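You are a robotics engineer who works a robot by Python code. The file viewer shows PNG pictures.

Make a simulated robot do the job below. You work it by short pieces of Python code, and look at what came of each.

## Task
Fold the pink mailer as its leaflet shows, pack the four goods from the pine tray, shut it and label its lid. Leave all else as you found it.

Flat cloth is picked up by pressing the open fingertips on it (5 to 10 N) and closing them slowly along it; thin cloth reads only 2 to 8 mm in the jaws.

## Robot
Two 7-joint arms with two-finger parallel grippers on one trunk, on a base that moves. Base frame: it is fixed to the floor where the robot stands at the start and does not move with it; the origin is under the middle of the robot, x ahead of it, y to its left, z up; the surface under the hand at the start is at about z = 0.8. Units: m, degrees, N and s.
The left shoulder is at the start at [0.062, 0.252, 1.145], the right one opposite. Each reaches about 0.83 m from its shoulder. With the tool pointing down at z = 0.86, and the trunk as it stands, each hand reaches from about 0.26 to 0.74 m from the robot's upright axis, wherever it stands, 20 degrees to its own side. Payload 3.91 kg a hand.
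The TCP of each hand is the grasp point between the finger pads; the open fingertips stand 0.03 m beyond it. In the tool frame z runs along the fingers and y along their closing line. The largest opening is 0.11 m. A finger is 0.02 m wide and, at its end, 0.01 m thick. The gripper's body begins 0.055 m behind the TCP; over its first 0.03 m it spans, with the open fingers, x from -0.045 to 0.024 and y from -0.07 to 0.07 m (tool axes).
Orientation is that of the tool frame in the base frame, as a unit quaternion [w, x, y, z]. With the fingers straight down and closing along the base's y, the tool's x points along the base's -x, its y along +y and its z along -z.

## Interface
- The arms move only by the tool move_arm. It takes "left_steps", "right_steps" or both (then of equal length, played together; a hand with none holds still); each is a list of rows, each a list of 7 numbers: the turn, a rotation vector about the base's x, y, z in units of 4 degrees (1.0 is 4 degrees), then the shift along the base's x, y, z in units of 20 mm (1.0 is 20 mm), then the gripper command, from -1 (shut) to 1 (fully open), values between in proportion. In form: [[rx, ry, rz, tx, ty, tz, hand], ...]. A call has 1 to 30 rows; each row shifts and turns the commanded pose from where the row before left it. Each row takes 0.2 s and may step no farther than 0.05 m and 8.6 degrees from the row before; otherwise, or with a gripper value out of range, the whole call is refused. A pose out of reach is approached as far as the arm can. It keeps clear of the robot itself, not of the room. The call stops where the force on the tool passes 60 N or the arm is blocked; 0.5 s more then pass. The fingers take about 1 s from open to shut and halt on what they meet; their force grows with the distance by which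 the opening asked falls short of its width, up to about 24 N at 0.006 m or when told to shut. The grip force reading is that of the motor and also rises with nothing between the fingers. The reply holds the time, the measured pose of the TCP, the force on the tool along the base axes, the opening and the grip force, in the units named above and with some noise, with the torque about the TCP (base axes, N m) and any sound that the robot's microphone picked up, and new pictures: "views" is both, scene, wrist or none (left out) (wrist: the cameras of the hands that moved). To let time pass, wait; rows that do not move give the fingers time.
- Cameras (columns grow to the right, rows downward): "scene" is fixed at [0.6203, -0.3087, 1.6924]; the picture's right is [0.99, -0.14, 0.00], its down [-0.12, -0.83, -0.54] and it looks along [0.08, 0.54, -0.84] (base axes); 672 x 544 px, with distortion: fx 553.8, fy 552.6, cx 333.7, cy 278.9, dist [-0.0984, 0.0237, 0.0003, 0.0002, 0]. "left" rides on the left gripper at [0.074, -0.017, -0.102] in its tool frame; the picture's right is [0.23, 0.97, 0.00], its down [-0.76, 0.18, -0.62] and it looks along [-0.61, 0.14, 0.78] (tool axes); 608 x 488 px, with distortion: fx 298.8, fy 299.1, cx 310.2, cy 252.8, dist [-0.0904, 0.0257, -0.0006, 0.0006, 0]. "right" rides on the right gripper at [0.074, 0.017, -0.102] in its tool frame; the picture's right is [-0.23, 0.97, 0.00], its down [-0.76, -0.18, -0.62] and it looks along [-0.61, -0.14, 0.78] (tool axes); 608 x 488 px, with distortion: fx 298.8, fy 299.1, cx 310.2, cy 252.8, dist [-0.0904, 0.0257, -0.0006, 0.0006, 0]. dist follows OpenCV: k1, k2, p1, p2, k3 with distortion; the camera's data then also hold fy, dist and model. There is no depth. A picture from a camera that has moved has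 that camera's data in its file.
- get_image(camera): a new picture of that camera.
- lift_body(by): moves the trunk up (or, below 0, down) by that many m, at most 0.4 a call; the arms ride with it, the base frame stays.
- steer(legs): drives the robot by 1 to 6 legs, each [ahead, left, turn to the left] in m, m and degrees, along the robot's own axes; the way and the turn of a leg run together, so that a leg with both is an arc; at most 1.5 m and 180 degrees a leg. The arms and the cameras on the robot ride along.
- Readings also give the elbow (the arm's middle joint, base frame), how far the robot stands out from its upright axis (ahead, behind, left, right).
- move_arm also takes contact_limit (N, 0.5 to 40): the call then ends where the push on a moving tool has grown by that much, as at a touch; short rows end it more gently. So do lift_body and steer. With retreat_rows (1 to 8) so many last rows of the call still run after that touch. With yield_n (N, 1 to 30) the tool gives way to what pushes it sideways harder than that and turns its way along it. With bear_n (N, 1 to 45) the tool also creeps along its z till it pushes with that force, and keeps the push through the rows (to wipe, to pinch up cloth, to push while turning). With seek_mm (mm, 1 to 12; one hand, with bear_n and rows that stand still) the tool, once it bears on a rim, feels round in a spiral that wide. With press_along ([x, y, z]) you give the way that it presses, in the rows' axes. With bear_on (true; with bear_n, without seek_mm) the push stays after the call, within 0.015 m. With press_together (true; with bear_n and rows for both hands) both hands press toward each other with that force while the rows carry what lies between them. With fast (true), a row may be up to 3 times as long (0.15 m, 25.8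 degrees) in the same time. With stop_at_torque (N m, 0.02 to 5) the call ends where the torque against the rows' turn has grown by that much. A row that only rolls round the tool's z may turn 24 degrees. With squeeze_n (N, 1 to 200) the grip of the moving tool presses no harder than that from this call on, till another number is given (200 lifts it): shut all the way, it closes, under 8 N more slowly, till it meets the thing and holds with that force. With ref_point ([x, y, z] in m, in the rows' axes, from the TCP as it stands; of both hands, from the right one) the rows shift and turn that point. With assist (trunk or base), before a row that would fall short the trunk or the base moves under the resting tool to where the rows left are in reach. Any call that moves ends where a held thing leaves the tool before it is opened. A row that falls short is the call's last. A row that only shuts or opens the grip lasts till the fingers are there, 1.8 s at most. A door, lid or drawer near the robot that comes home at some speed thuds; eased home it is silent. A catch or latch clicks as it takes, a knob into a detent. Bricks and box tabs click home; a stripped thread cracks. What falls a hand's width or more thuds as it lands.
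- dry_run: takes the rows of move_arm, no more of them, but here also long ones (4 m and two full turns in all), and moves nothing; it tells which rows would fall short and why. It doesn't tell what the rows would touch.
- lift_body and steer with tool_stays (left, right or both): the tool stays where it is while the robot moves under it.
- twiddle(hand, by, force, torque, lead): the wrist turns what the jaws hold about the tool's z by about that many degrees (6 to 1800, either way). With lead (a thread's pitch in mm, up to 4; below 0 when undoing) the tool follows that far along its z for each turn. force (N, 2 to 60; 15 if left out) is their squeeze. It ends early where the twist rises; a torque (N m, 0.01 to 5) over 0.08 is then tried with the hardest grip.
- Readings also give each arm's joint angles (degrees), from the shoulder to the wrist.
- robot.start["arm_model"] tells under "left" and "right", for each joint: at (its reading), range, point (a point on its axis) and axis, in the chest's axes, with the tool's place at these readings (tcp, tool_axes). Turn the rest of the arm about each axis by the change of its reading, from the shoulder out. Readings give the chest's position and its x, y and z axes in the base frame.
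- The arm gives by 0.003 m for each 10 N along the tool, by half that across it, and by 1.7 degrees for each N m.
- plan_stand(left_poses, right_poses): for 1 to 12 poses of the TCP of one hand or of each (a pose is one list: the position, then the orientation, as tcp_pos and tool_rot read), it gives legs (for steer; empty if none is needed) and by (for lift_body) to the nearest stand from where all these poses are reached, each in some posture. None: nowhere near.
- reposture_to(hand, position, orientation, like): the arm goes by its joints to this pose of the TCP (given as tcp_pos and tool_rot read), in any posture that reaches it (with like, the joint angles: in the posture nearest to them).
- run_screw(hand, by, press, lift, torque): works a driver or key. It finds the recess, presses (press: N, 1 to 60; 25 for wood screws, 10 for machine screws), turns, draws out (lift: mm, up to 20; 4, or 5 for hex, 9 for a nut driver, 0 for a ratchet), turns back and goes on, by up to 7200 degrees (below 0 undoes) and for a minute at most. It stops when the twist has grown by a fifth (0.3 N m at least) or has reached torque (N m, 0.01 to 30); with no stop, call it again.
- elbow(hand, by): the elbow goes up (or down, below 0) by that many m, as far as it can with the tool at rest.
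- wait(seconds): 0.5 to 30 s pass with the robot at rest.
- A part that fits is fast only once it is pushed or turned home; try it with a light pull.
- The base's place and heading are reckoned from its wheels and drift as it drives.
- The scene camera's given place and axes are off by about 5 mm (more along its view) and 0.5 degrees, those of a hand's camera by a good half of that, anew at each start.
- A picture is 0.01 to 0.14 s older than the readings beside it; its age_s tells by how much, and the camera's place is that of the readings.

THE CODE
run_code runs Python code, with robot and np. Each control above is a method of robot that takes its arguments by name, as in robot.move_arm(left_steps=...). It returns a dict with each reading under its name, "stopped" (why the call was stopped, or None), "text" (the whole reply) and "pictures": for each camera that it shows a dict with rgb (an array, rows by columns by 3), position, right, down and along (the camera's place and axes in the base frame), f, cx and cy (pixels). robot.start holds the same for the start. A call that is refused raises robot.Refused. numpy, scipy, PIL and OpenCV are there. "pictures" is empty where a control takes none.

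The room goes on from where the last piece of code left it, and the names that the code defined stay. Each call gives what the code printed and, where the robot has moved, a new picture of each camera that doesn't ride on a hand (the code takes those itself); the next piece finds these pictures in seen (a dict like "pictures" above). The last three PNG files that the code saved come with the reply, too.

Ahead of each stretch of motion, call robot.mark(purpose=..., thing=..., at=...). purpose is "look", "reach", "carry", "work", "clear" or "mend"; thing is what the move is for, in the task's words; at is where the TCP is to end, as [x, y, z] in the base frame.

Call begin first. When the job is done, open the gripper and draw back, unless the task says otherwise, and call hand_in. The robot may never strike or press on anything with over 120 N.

Request:
begin()

```text
The code runs in /workdir/runs/start0.
clock: 0.0
left_tcp_pos: [0.2819, 0.3851, 0.9486]
left_tool_rot: [-0.001, -0.001, 1.0, 0.0]
left_force: [0.3, 0.2, 0.3]
left_torque: [0.01, 0.03, -0.02]
left_opening: 0.1099
left_grip_force: 0.1
left_joint angles: [-1.0, 74.4, 32.3, 143.8, 85.3, -103.7, 45.6]
left_elbow: [0.0493, 0.5769, 1.0701]
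right_tcp_pos: [0.465, 0.0223, 1.0409]
right_tool_rot: [0.001, 0.001, 1.0, 0.0]
right_force: [0.7, -0.5, -0.3]
right_torque: [0.0, -0.02, 0.01]
right_opening: 0.1101
right_grip_force: 0.1
right_joint angles: [106.8, 4.2, -63.8, 90.0, 80.0, -115.2, 81.5]
right_elbow: [0.3898, -0.2501, 1.1068]
trunk travel left (down, up): [-0.408, 0.106]
robot x, y, heading: [-0.0022, -0.0009, 0.1]
stands out: [0.512, 0.288, 0.653, 0.321]
chest position: [0.044, -0.0004, 1.1544]
chest axes: [[0.8991, 0.0, -0.4378], [0.0, 1.0, 0.0], [0.4378, 0.0, 0.8991]]
at 0 s; pictures: scene
```

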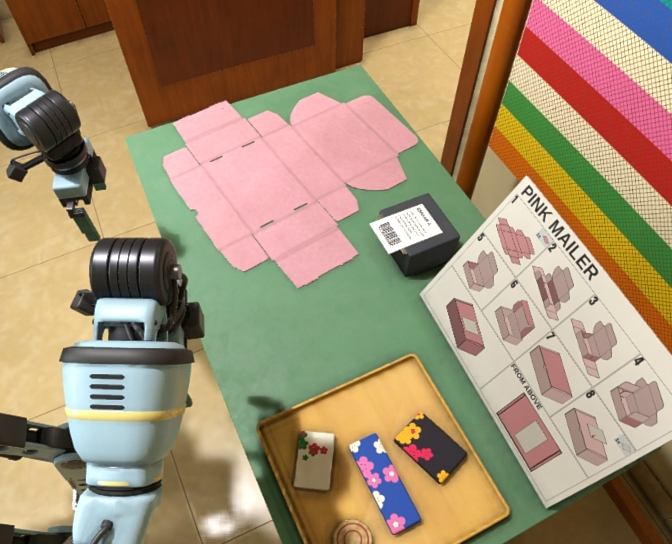

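```python
from PIL import Image
import cv2, os
print(robot.start.keys())
print(os.getcwd())
p=robot.start['pictures']['scene']
print({k:v for k,v in p.items() if k!='rgb'})
def save(im,name,crop=None,s=1):
    a=im['rgb'] if isinstance(im,dict) else im
    if crop: a=a[crop[1]:crop[3],crop[0]:crop[2]]
    if s!=1: a=cv2.resize(a,None,fx=s,fy=s,interpolation=cv2.INTER_CUBIC)
    Image.fromarray(a).save(name)
r=robot.get_image(camera='scene'); print(r.keys())
S0=r['pictures']['scene']
L0=robot.get_image(camera='left')['pictures']['left']
R0=robot.get_image(camera='right')['pictures']['right']
save(S0,'leaf.png',(410,165,672,515),4)
save(L0,'l.png',None,1.5);save(R0,'r.png',None,1.5)
print(robot.start['arm_model'])
```

```text
dict_keys(['stopped', 'text', 'clock', 'left_tcp_pos', 'left_tool_rot', 'left_force', 'left_torque', 'left_opening', 'left_grip_force', 'left_joint angles', 'left_elbow', 'right_tcp_pos', 'right_tool_rot', 'right_force', 'right_torque', 'right_opening', 'right_grip_force', 'right_joint angles', 'right_elbow', 'trunk travel left (down, up)', 'robot x, y, heading', 'stands out', 'chest position', 'chest axes', 'pictures', 'arm_model'])
/workdir/runs/start0
{'position': array([ 0.6203, -0.3087,  1.6924]), 'right': array([ 0.9902, -0.1395,  0.    ]), 'down': array([-0.1174, -0.8328, -0.5409]), 'along': array([ 0.0755,  0.5357, -0.8411]), 'f': 553.8, 'cx': 333.7, 'cy': 278.9, 'fy': 552.6, 'dist': array([-0.0984,  0.0237,  0.0003,  0.0002,  0.    ]), 'model': 'radial', 'age_s': 0.029}
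dict_keys(['stopped', 'text', 'taken', 'pictures'])
{'left': {'at': [-1.02, 74.45, 32.31, 143.81, 85.25, -103.67, 45.59], 'range': [[-66.0, 170.0], [-23.0, 147.0], [-147.0, 147.0], [2.0, 144.0], [-164.0, 164.0], [-115.0, 115.0], [-172.0, 172.0]], 'point': [[0.02, 0.182, 0.0], [0.02, 0.252, 0.0], [0.0195, 0.3482, -0.0268], [0.044, 0.5769, -0.0742], [0.1146, 0.5293, -0.0166], [0.2208, 0.3846, 0.0902], [0.2449, 0.3845, 0.0408]], 'axis': [[0.0, -1.0, 0.0], [0.9998, 0.0, -0.0179], [0.0048, -0.9634, 0.2681], [0.5198, -0.2266, -0.8237], [-0.5082, 0.6929, -0.5114], [-0.6412, -0.7009, -0.3124], [-0.4385, 0.0007, 0.8987]], 'slides': [False, False, False, False, False, False, False], 'tcp': [0.3041, 0.3845, -0.0805], 'tool_axes': [[-0.8987, -0.0016, -0.4385], [-0.0011, 1.0, -0.0013], [0.4385, -0.0007, -0.8987]]}, 'right': {'at': [106.85, 4.22, -63.82, 90.03, 79.96, -115.17, 81.45], 'range': [[-66.0, 170.0], [-23.0, 147.0], [-147.0, 147.0], [2.0, 144.0], [-164.0, 164.0], [-115.0, 115.0], [-172.0, 172.0]], 'point': [[0.02, -0.182, 0.0], [0.02, -0.252, 0.0], [0.1153, -0.2593, 0.0289], [0.3357, -0.2496, 0.1094], [0.3579, -0.1638, 0.1615], [0.3443, 0.0231, 0.2536], [0.3684, 0.0231, 0.2042]], 'axis': [[0.0, -1.0, 0.0], [0.2898, 0.0, -0.9571], [0.9545, -0.0736, 0.289], [-0.2912, -0.44, 0.8495], [-0.0652, 0.895, 0.4412], [0.8891, -0.1487, 0.4329], [0.4378, -0.0001, -0.8991]], 'slides': [False, False, False, False, False, False, False], 'tcp': [0.4275, 0.0231, 0.0828], 'tool_axes': [[-0.8991, 0.0, -0.4378], [0.0001, 1.0, 0.0], [0.4378, -0.0001, -0.8991]]}}
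at 0 s; pictures: leaf.png, l.png, r.png
```

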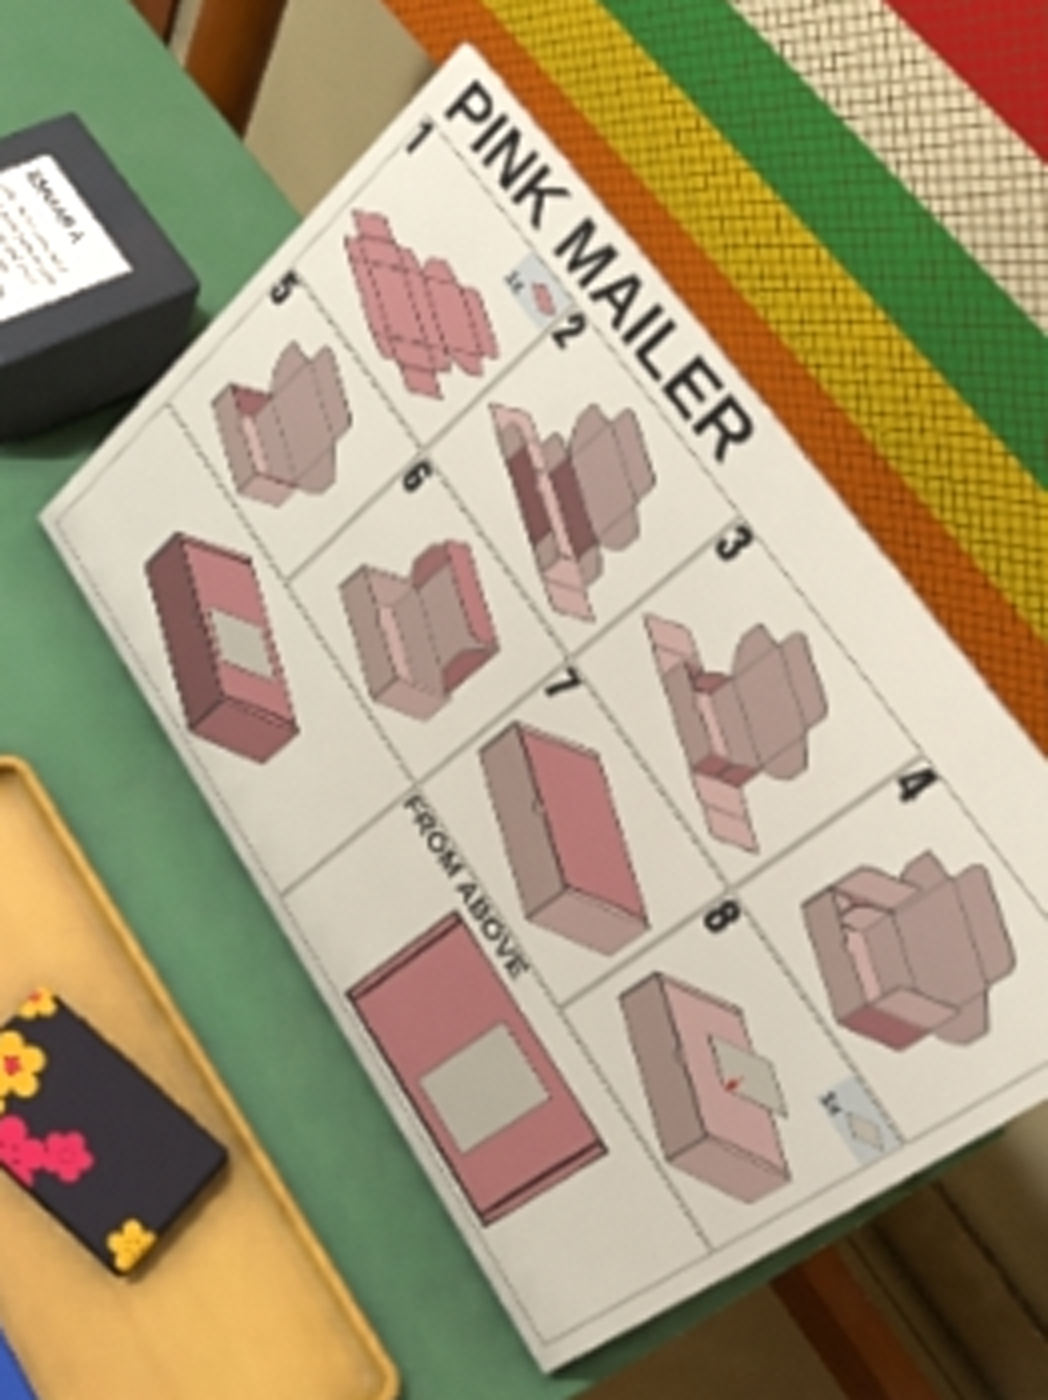

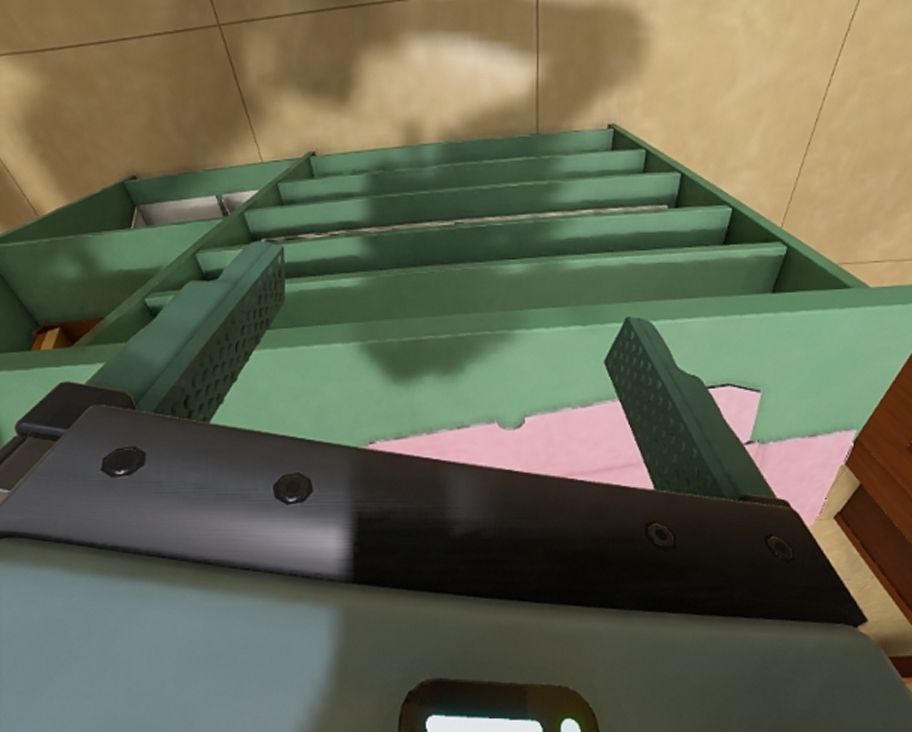

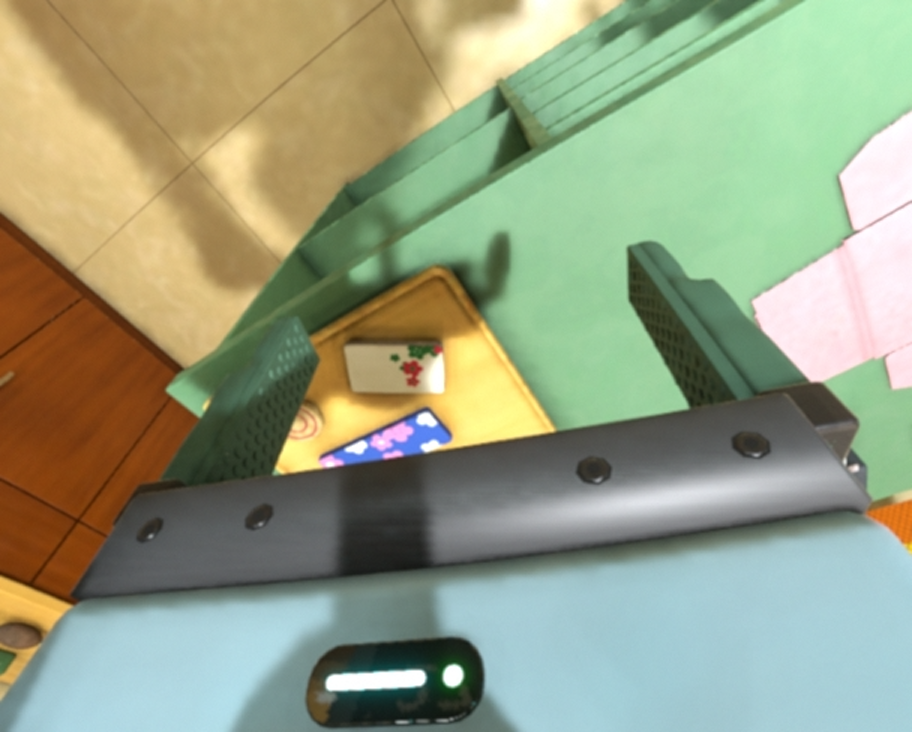

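```python
def Kof(p): return np.array([[p['f'],0,p['cx']],[0,p.get('fy',p['f']),p['cy']],[0,0,1.]])
def Rof(p): return np.array([p['right'],p['down'],p['along']])
def proj(p,P):
    P=np.atleast_2d(np.array(P,float))
    c=(P-p['position'])@Rof(p).T
    x=c[:,0]/c[:,2];y=c[:,1]/c[:,2]
    k1,k2,p1,p2,k3=p['dist'];r2=x*x+y*y
    d=1+k1*r2+k2*r2*r2+k3*r2**3
    xd=x*d+2*p1*x*y+p2*(r2+2*x*x);yd=y*d+p1*(r2+2*y*y)+2*p2*x*y
    uv=np.stack([p['f']*xd+p['cx'],p['fy']*yd+p['cy']],1)
    uv[c[:,2]<0.01]=-1e4
    return uv
def ray(p,uv):
    uv=np.atleast_2d(np.array(uv,float))
    n=cv2.undistortPointsIter(uv.reshape(-1,1,2),Kof(p),np.array(p['dist']),None,None,(3,50,1e-9)).reshape(-1,2)
    d=np.c_[n,np.ones(len(n))]@Rof(p)
    return d/np.linalg.norm(d,axis=1)[:,None]
def onz(p,uv,z):
    d=ray(p,uv);t=(z-p['position'][2])/d[:,2]
    return p['position']+d*t[:,None]
def tri(obs):
    A=np.zeros((3,3));b=np.zeros(3)
    for p,uv in obs:
        d=ray(p,uv)[0];M=np.eye(3)-np.outer(d,d);A+=M;b+=M@p['position']
    X=np.linalg.solve(A,b)
    return X,[np.round(proj(p,X)[0]-uv,1) for p,uv in obs]
def ortho(p,z,x0,x1,y0,y1,res=0.001,grid=0.05):
    xs=np.arange(x1,x0,-res);ys=np.arange(y1,y0,-res)
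    X,Y=np.meshgrid(xs,ys,indexing='ij')
    uv=proj(p,np.c_[X.ravel(),Y.ravel(),np.full(X.size,z)]).astype(np.float32)
    im=cv2.remap(p['rgb'],uv[:,0].reshape(X.shape),uv[:,1].reshape(X.shape),cv2.INTER_CUBIC)
    if grid:
        for x in np.arange(np.ceil(x0/grid)*grid,x1,grid):
            r=int(round((x1-x)/res));cv2.line(im,(0,r),(12,r),(255,255,0),1);cv2.putText(im,'%.2f'%x,(14,r+4),0,0.4,(255,255,0),1)
        for y in np.arange(np.ceil(y0/grid)*grid,y1,grid):
            c=int(round((y1-y)/res));cv2.line(im,(c,0),(c,12),(255,255,0),1);cv2.putText(im,'%.2f'%y,(c-14,24),0,0.4,(255,255,0),1)
    return im
save(ortho(S0,0.8,0.2,1.15,-0.45,0.85),'o.png')
src=np.float32([[526,176],[672+45,400],[547,507],[420,294]])
save(S0,'box.png',(140,70,480,310),4)
H=cv2.getPerspectiveTransform(np.float32([[526,176],[700,424],[547,507],[420,294]]),np.float32([[20,20],[1400,20],[1400,980],[20,980]]))
save(cv2.warpPerspective(S0['rgb'],H,(1420,1000),flags=cv2.INTER_CUBIC),'leaf.png')
```

```text
at 0 s; pictures: o.png, box.png, leaf.png
```

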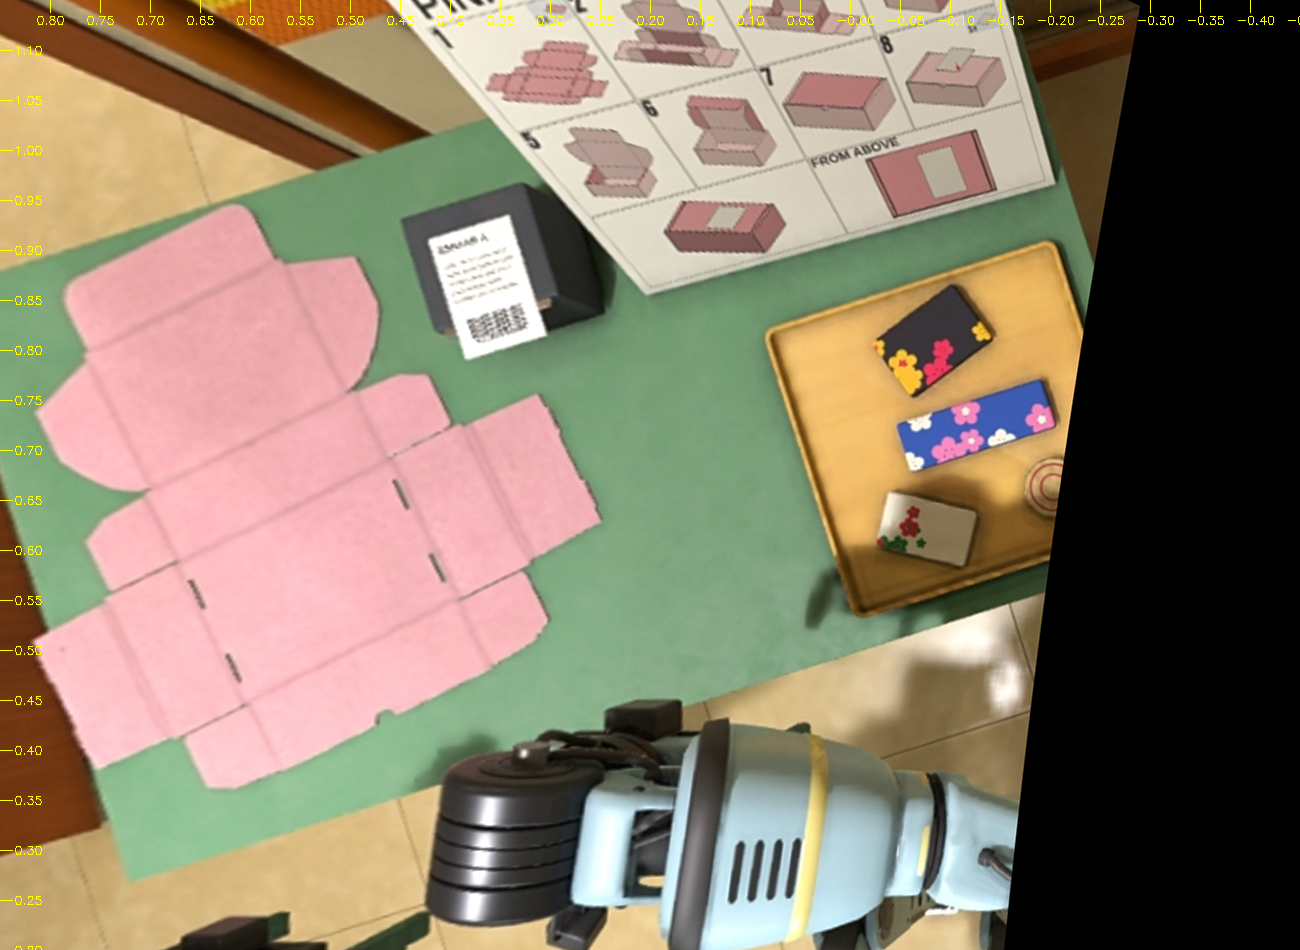

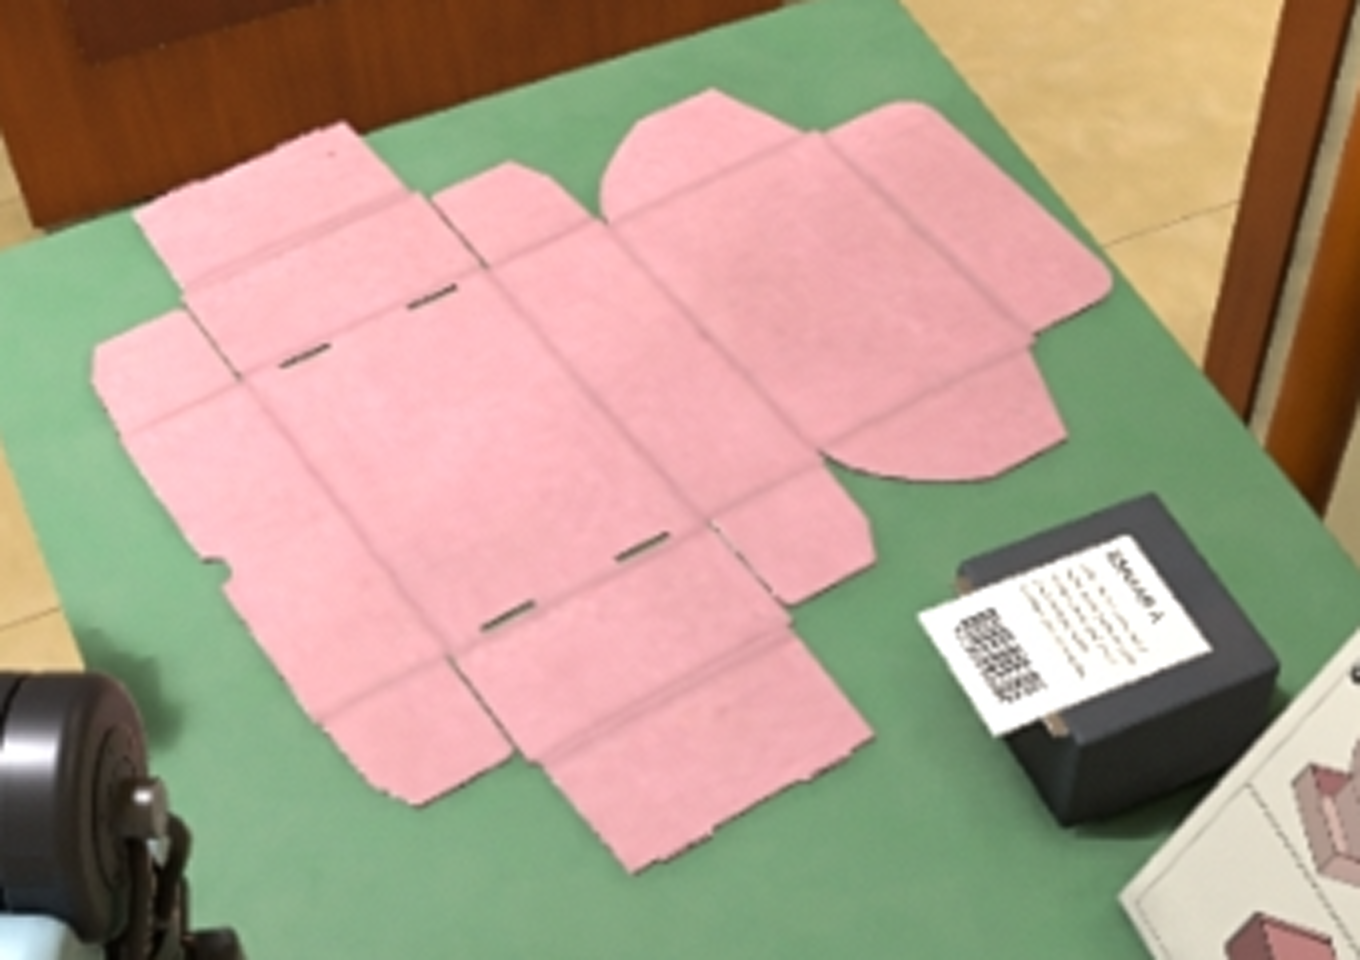

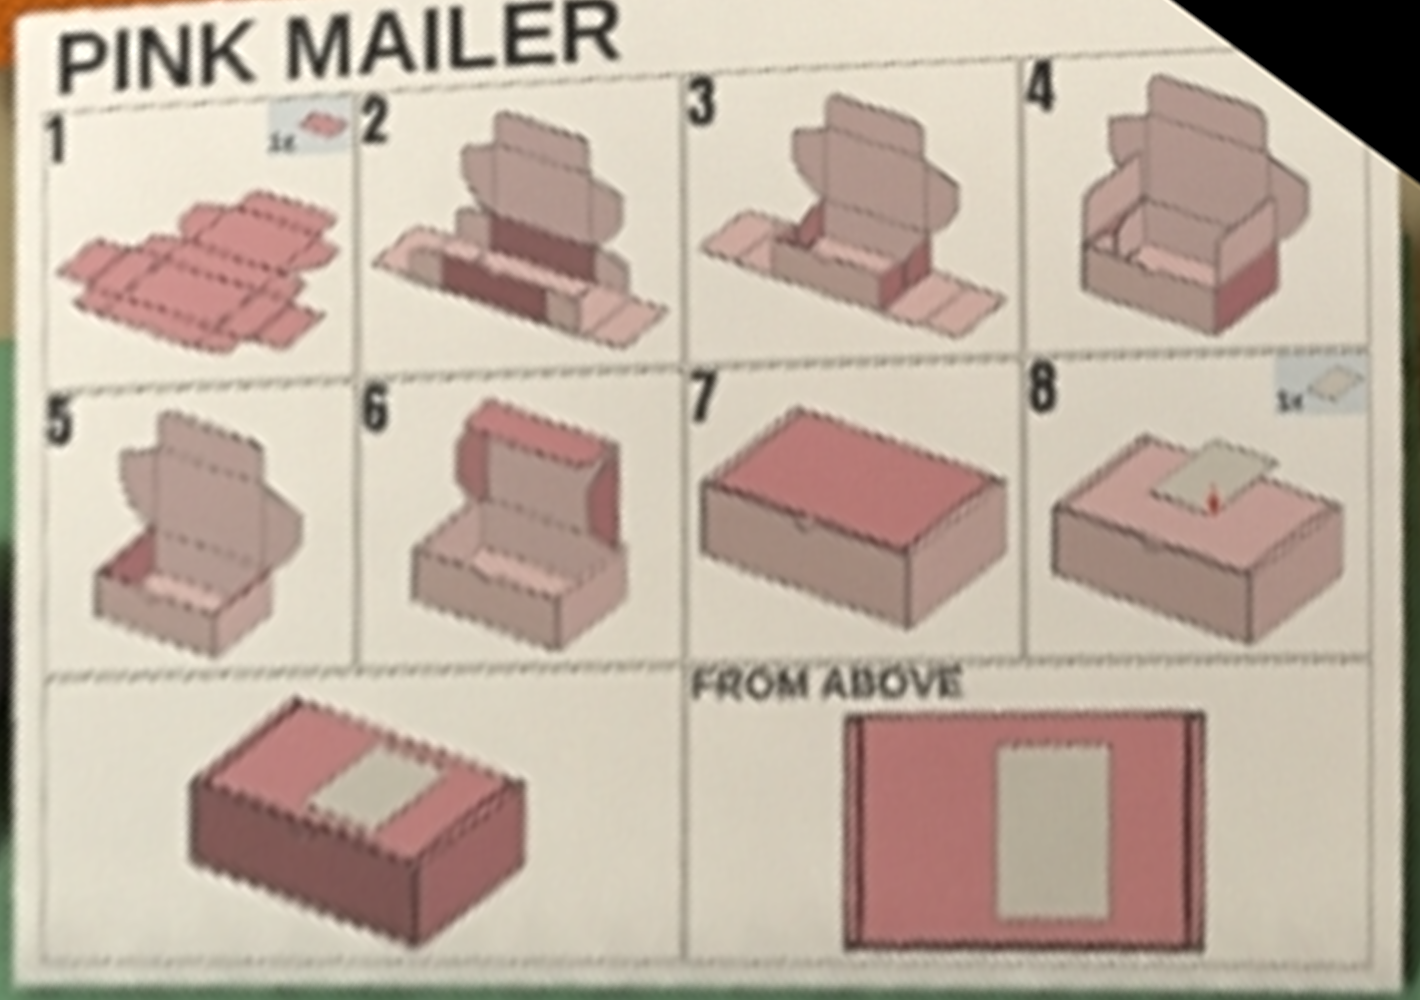

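```python
def grab(cam,n=4):
    ps=[robot.get_image(camera=cam)['pictures'][cam] for i in range(n)]
    p=dict(ps[-1]);p['rgb']=np.mean([q['rgb'].astype(float) for q in ps],0).round().astype(np.uint8)
    for k in ['position','right','down','along']: p[k]=np.mean([q[k] for q in ps],0)
    return p
S0=grab('scene',8);L0=grab('left',8);R0=grab('right',8)
save(L0,'l.png',(230,190,608,370),4)
save(R0,'r.png',(400,40,608,300),5)
save(L0,'l2.png',(40,140,240,300),6)
```

```text
at 0 s; pictures: l.png, r.png, l2.png
```

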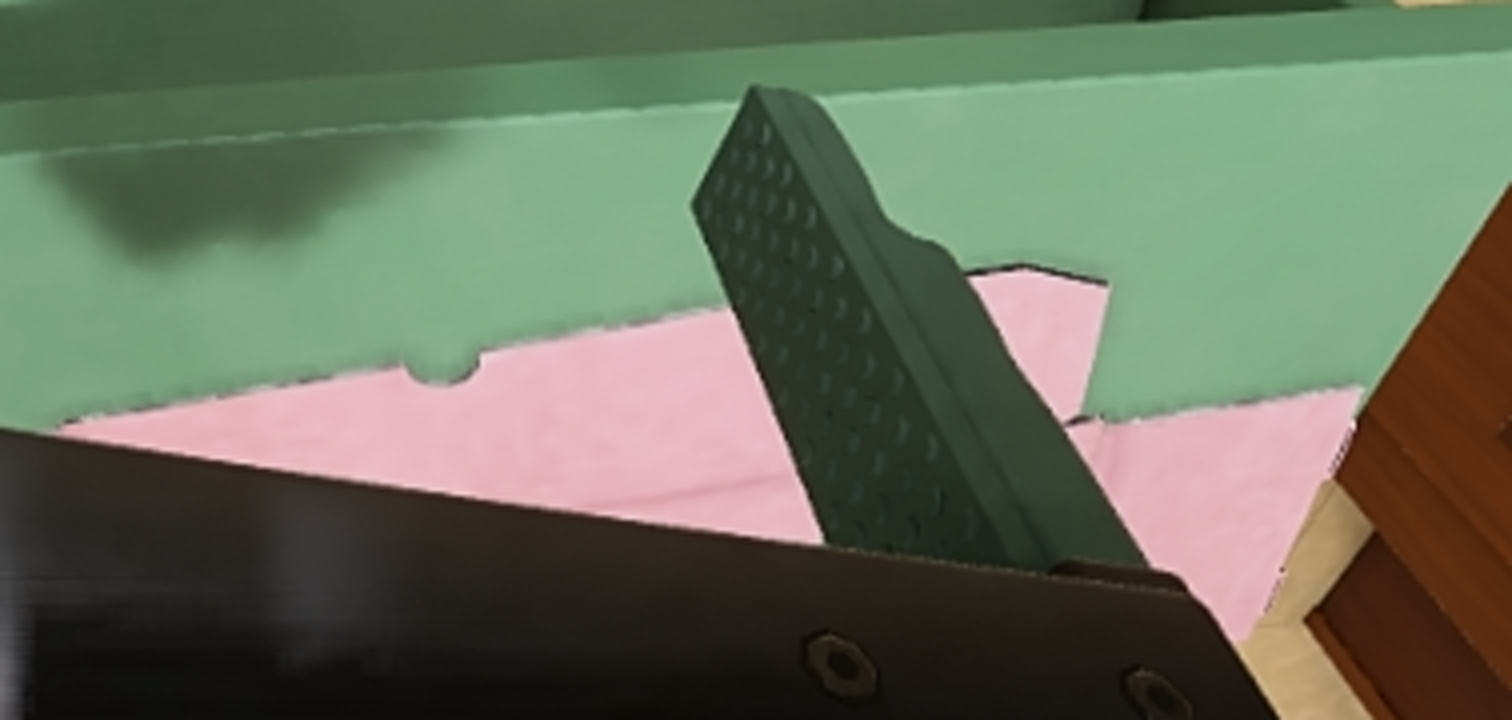

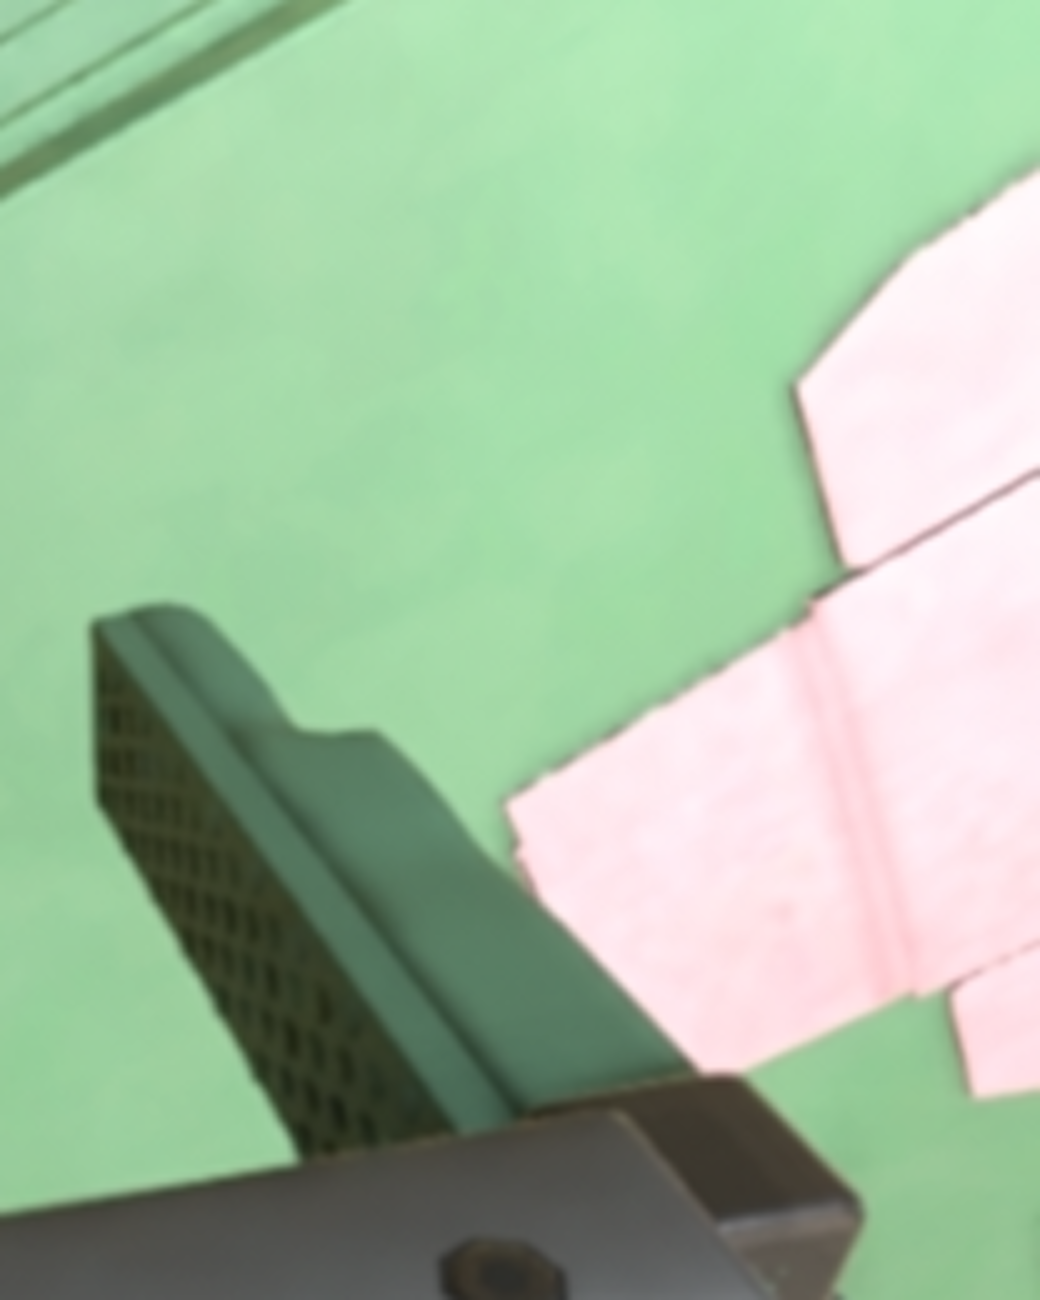

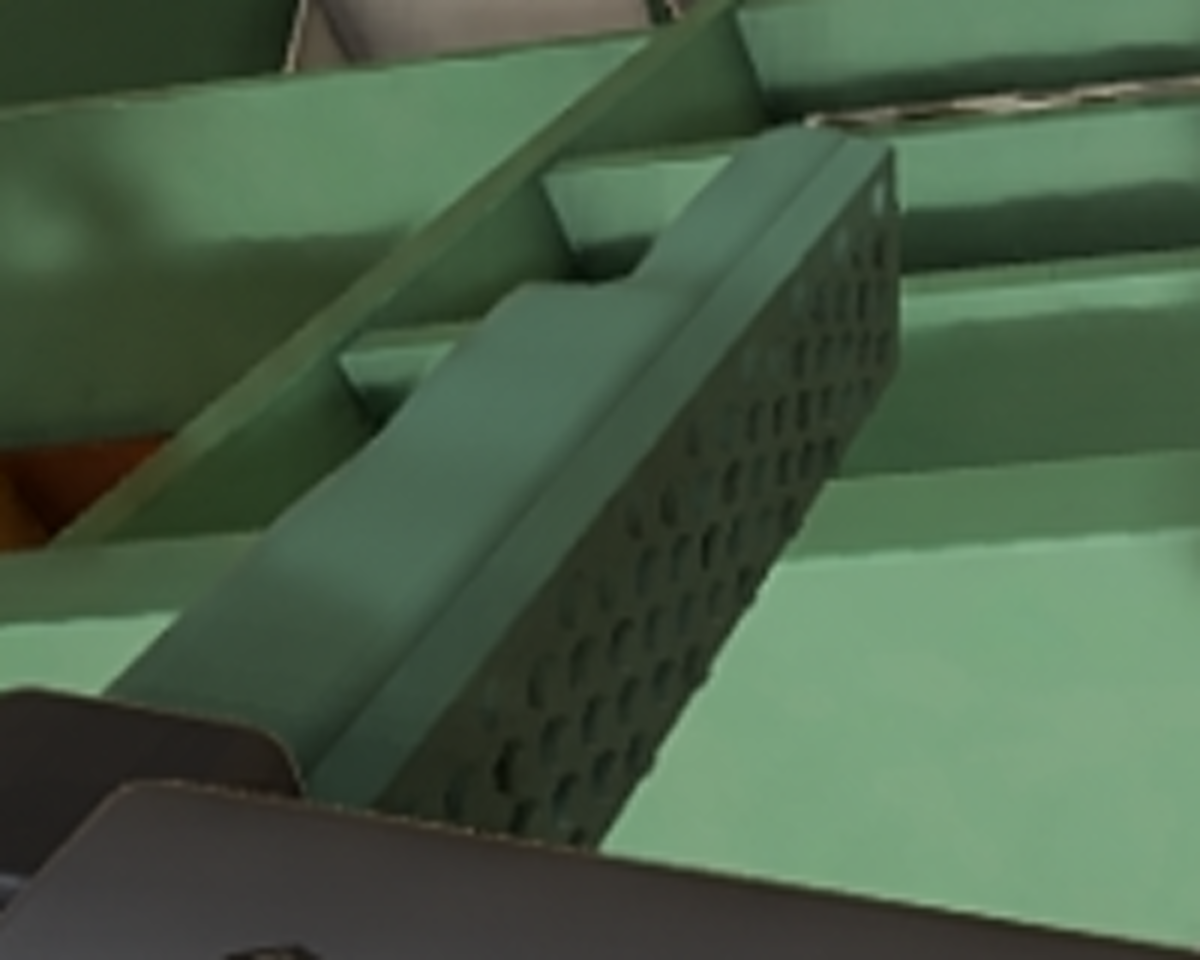

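```python
def uc(c,o,s): return (np.array(c,float)+0.5)/s-0.5+np.array(o)
sc=lambda c:uc(c,(140,70),4); lc=lambda c:uc(c,(230,190),4); rc=lambda c:uc(c,(400,40),5)
for n,a,b in [('earFL1',(96,345),(1108,286)),('earFL2',(91,383),(1025,267)),('tipL',(133,214),(1362,388)),('notch',(200,560),(482,353)),('notch2',(224,592),(402,367)),('wallcorner',(186,297),(1103,422))]:
    print(n,*tri([(S0,sc(a)),(L0,lc(b))]))
for n,a,b in [('earFR1',(416,805),(795,385)),('earFR2',(372,787),(915,255)),('earFR3',(513,750),(848,567)),('tipR',(633,873),(505,803)),('earBR',(790,604),(950,988)),('earBR2',(875,560),(973,1097))]:
    print(n,*tri([(S0,sc(a)),(R0,rc(b))]))
def ortho2(p,O,th,z,a0,a1,b0,b1,res=0.0005,grid=0.02):
    ea=np.array([np.cos(th),np.sin(th)]);eb=np.array([-np.sin(th),np.cos(th)])
    A,B=np.meshgrid(np.arange(a1,a0,-res),np.arange(b1,b0,-res),indexing='ij')
    XY=O[:2]+A.ravel()[:,None]*ea+B.ravel()[:,None]*eb
    uv=proj(p,np.c_[XY,np.full(A.size,z)]).astype(np.float32)
    im=cv2.remap(p['rgb'],uv[:,0].reshape(A.shape),uv[:,1].reshape(A.shape),cv2.INTER_CUBIC)
    if grid:
        for x in np.arange(np.ceil(a0/grid)*grid,a1,grid):
            r=int(round((a1-x)/res));cv2.line(im,(0,r),(12,r),(255,255,0),1);cv2.putText(im,'%d'%round(x*1000),(14,r+4),0,0.4,(255,255,0),1)
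        for y in np.arange(np.ceil(b0/grid)*grid,b1,grid):
            c=int(round((b1-y)/res));cv2.line(im,(c,0),(c,12),(255,255,0),1);cv2.putText(im,'%d'%round(y*1000),(c-14,24),0,0.4,(255,255,0),1)
    return im
C=onz(S0,[sc(c) for c in [(240,380),(487,267),(708,522),(450,654)]],0.8);print(C)
O=C.mean(0);d=(C[0]+C[1]-C[2]-C[3]);th=np.arctan2(d[1],d[0])-np.pi/2;print(O,np.degrees(th))
save(ortho2(S0,O,th,0.8,-0.2,0.42,-0.32,0.32),'o.png')
```

```text
earFL1 [0.36464194 0.63905002 0.80030634] [array([0.3, 1.3]), array([2.4, 1.5])]
earFL2 [0.3631012  0.60814983 0.80186196] [array([0.1, 1.2]), array([2. , 1.4])]
tipL [0.38242659 0.75076012 0.79889244] [array([0.3, 0.7]), array([1.5, 0.7])]
notch [0.42542606 0.46675476 0.80545506] [array([-0.1,  0.9]), array([1.1, 1.2])]
notch2 [0.43758712 0.44614515 0.8030249 ] [array([-0.1,  0.5]), array([0.7, 0.7])]
wallcorner [0.41497485 0.67385972 0.79890142] [array([0.2, 0.7]), array([1.2, 0.7])]
earFR1 [0.53060533 0.29821207 0.80234582] [array([0.3, 1.1]), array([ 2.3, -0.2])]
earFR2 [0.50877879 0.31835249 0.79724609] [array([-0. , -0.2]), array([-0.5,  0.1])]
earFR3 [0.57965561 0.32471904 0.80094292] [array([0.4, 1.2]), array([ 2.4, -0.2])]
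tipR [0.63021603 0.24691393 0.80067839] [array([0.1, 0.7]), array([1.2, 0.2])]
earBR [0.72759033 0.3976833  0.80011362] [array([0.3, 0.9]), array([1.6, 0. ])]
earBR2 [0.7753371  0.4194254  0.80198597] [array([0.3, 0.7]), array([1.3, 0.1])]
[[0.44603571 0.60300902 0.8       ]
 [0.58922178 0.67328921 0.8       ]
 [0.69235342 0.46122938 0.8       ]
 [0.55188708 0.39241627 0.8       ]]
[0.5698745  0.53248597 0.8       ] 26.3103588989315
at 0 s; pictures: o.png
```

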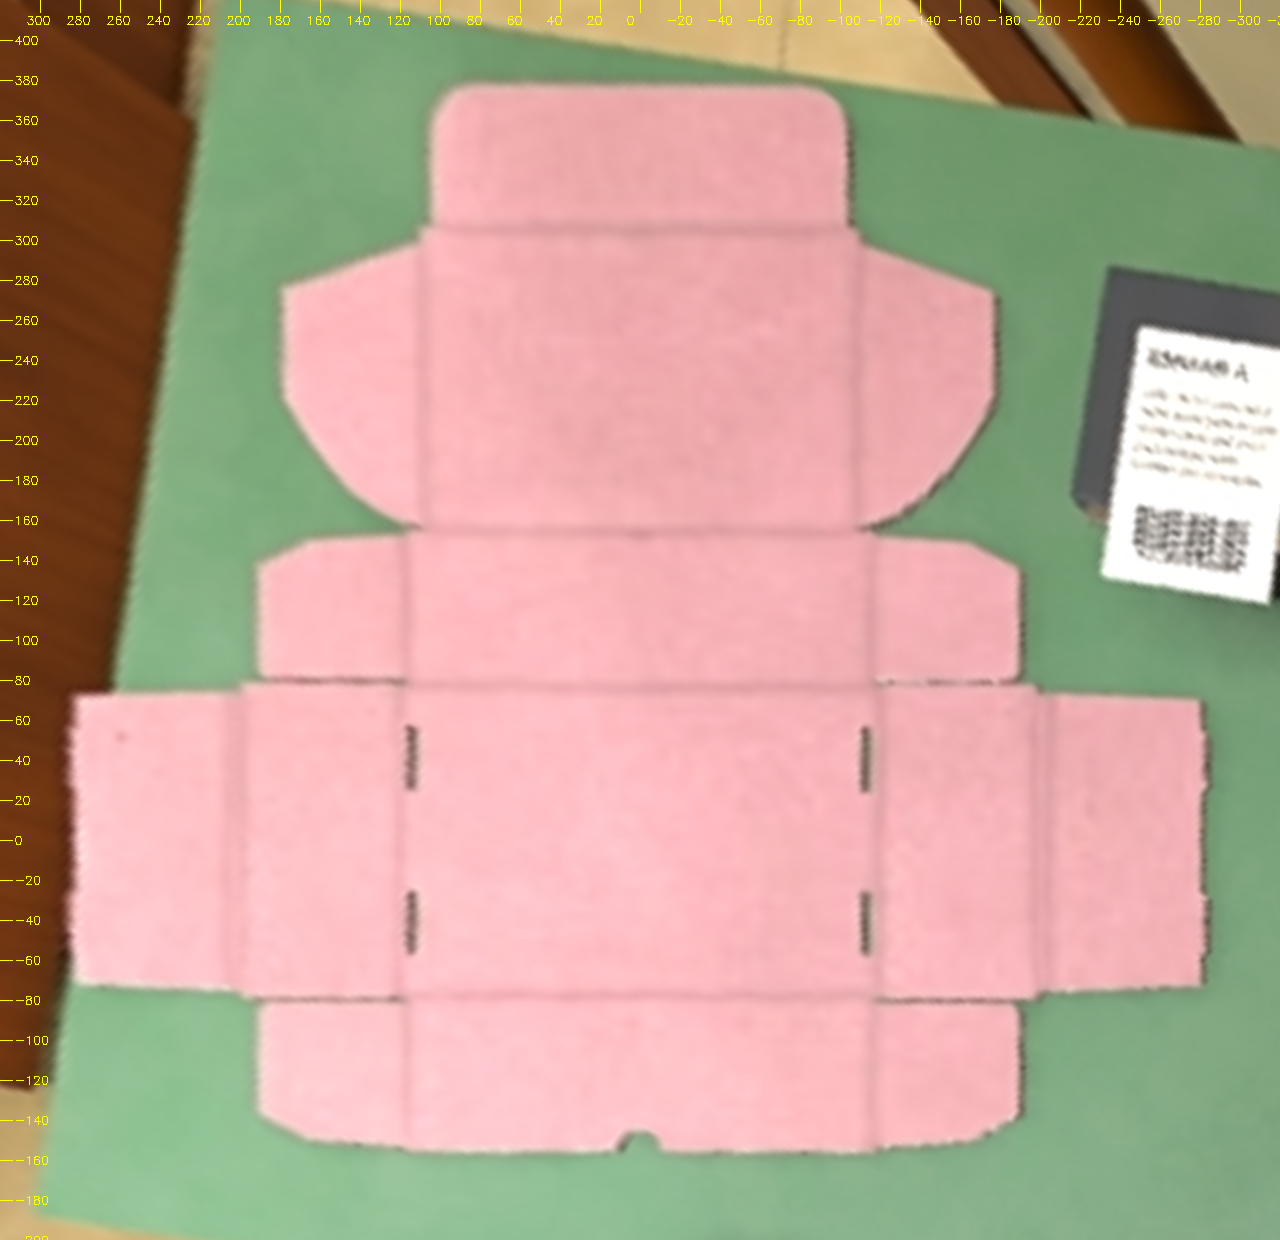

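```python
pts=onz(S0,[(126,137),(361,64),(200,330),(285,540),(470,205),(560,510)],0.799);print(pts)
print('cabinet foot',onz(S0,[(148,126),(335,72),(30,55)],0.0))
u0=np.radians(17.5)
save(ortho2(S0,np.array([0.27,0.72,0]),u0,0.799,-0.1,0.7,-1.15,0.1,res=0.001,grid=0.05),'o.png')
save(S0,'s.png',(0,272,336,544),4)
save(S0,'s2.png',(350,170,480,290),8)
```

```text
[[ 0.27168471  0.72293615  0.799     ]
 [ 0.86434261  0.91240155  0.799     ]
 [ 0.44382874  0.18448144  0.799     ]
 [ 0.56331852 -0.19044842  0.799     ]
 [ 1.01210907  0.40462676  0.799     ]
 [ 0.9884024  -0.21146265  0.799     ]]
cabinet foot [[ 5.54848324e-02  1.70248350e+00 -2.22044605e-16]
 [ 9.46189178e-01  1.95855063e+00 -2.22044605e-16]
 [-6.05695002e-01  2.37254724e+00  0.00000000e+00]]
at 0 s; pictures: o.png, s.png, s2.png
```

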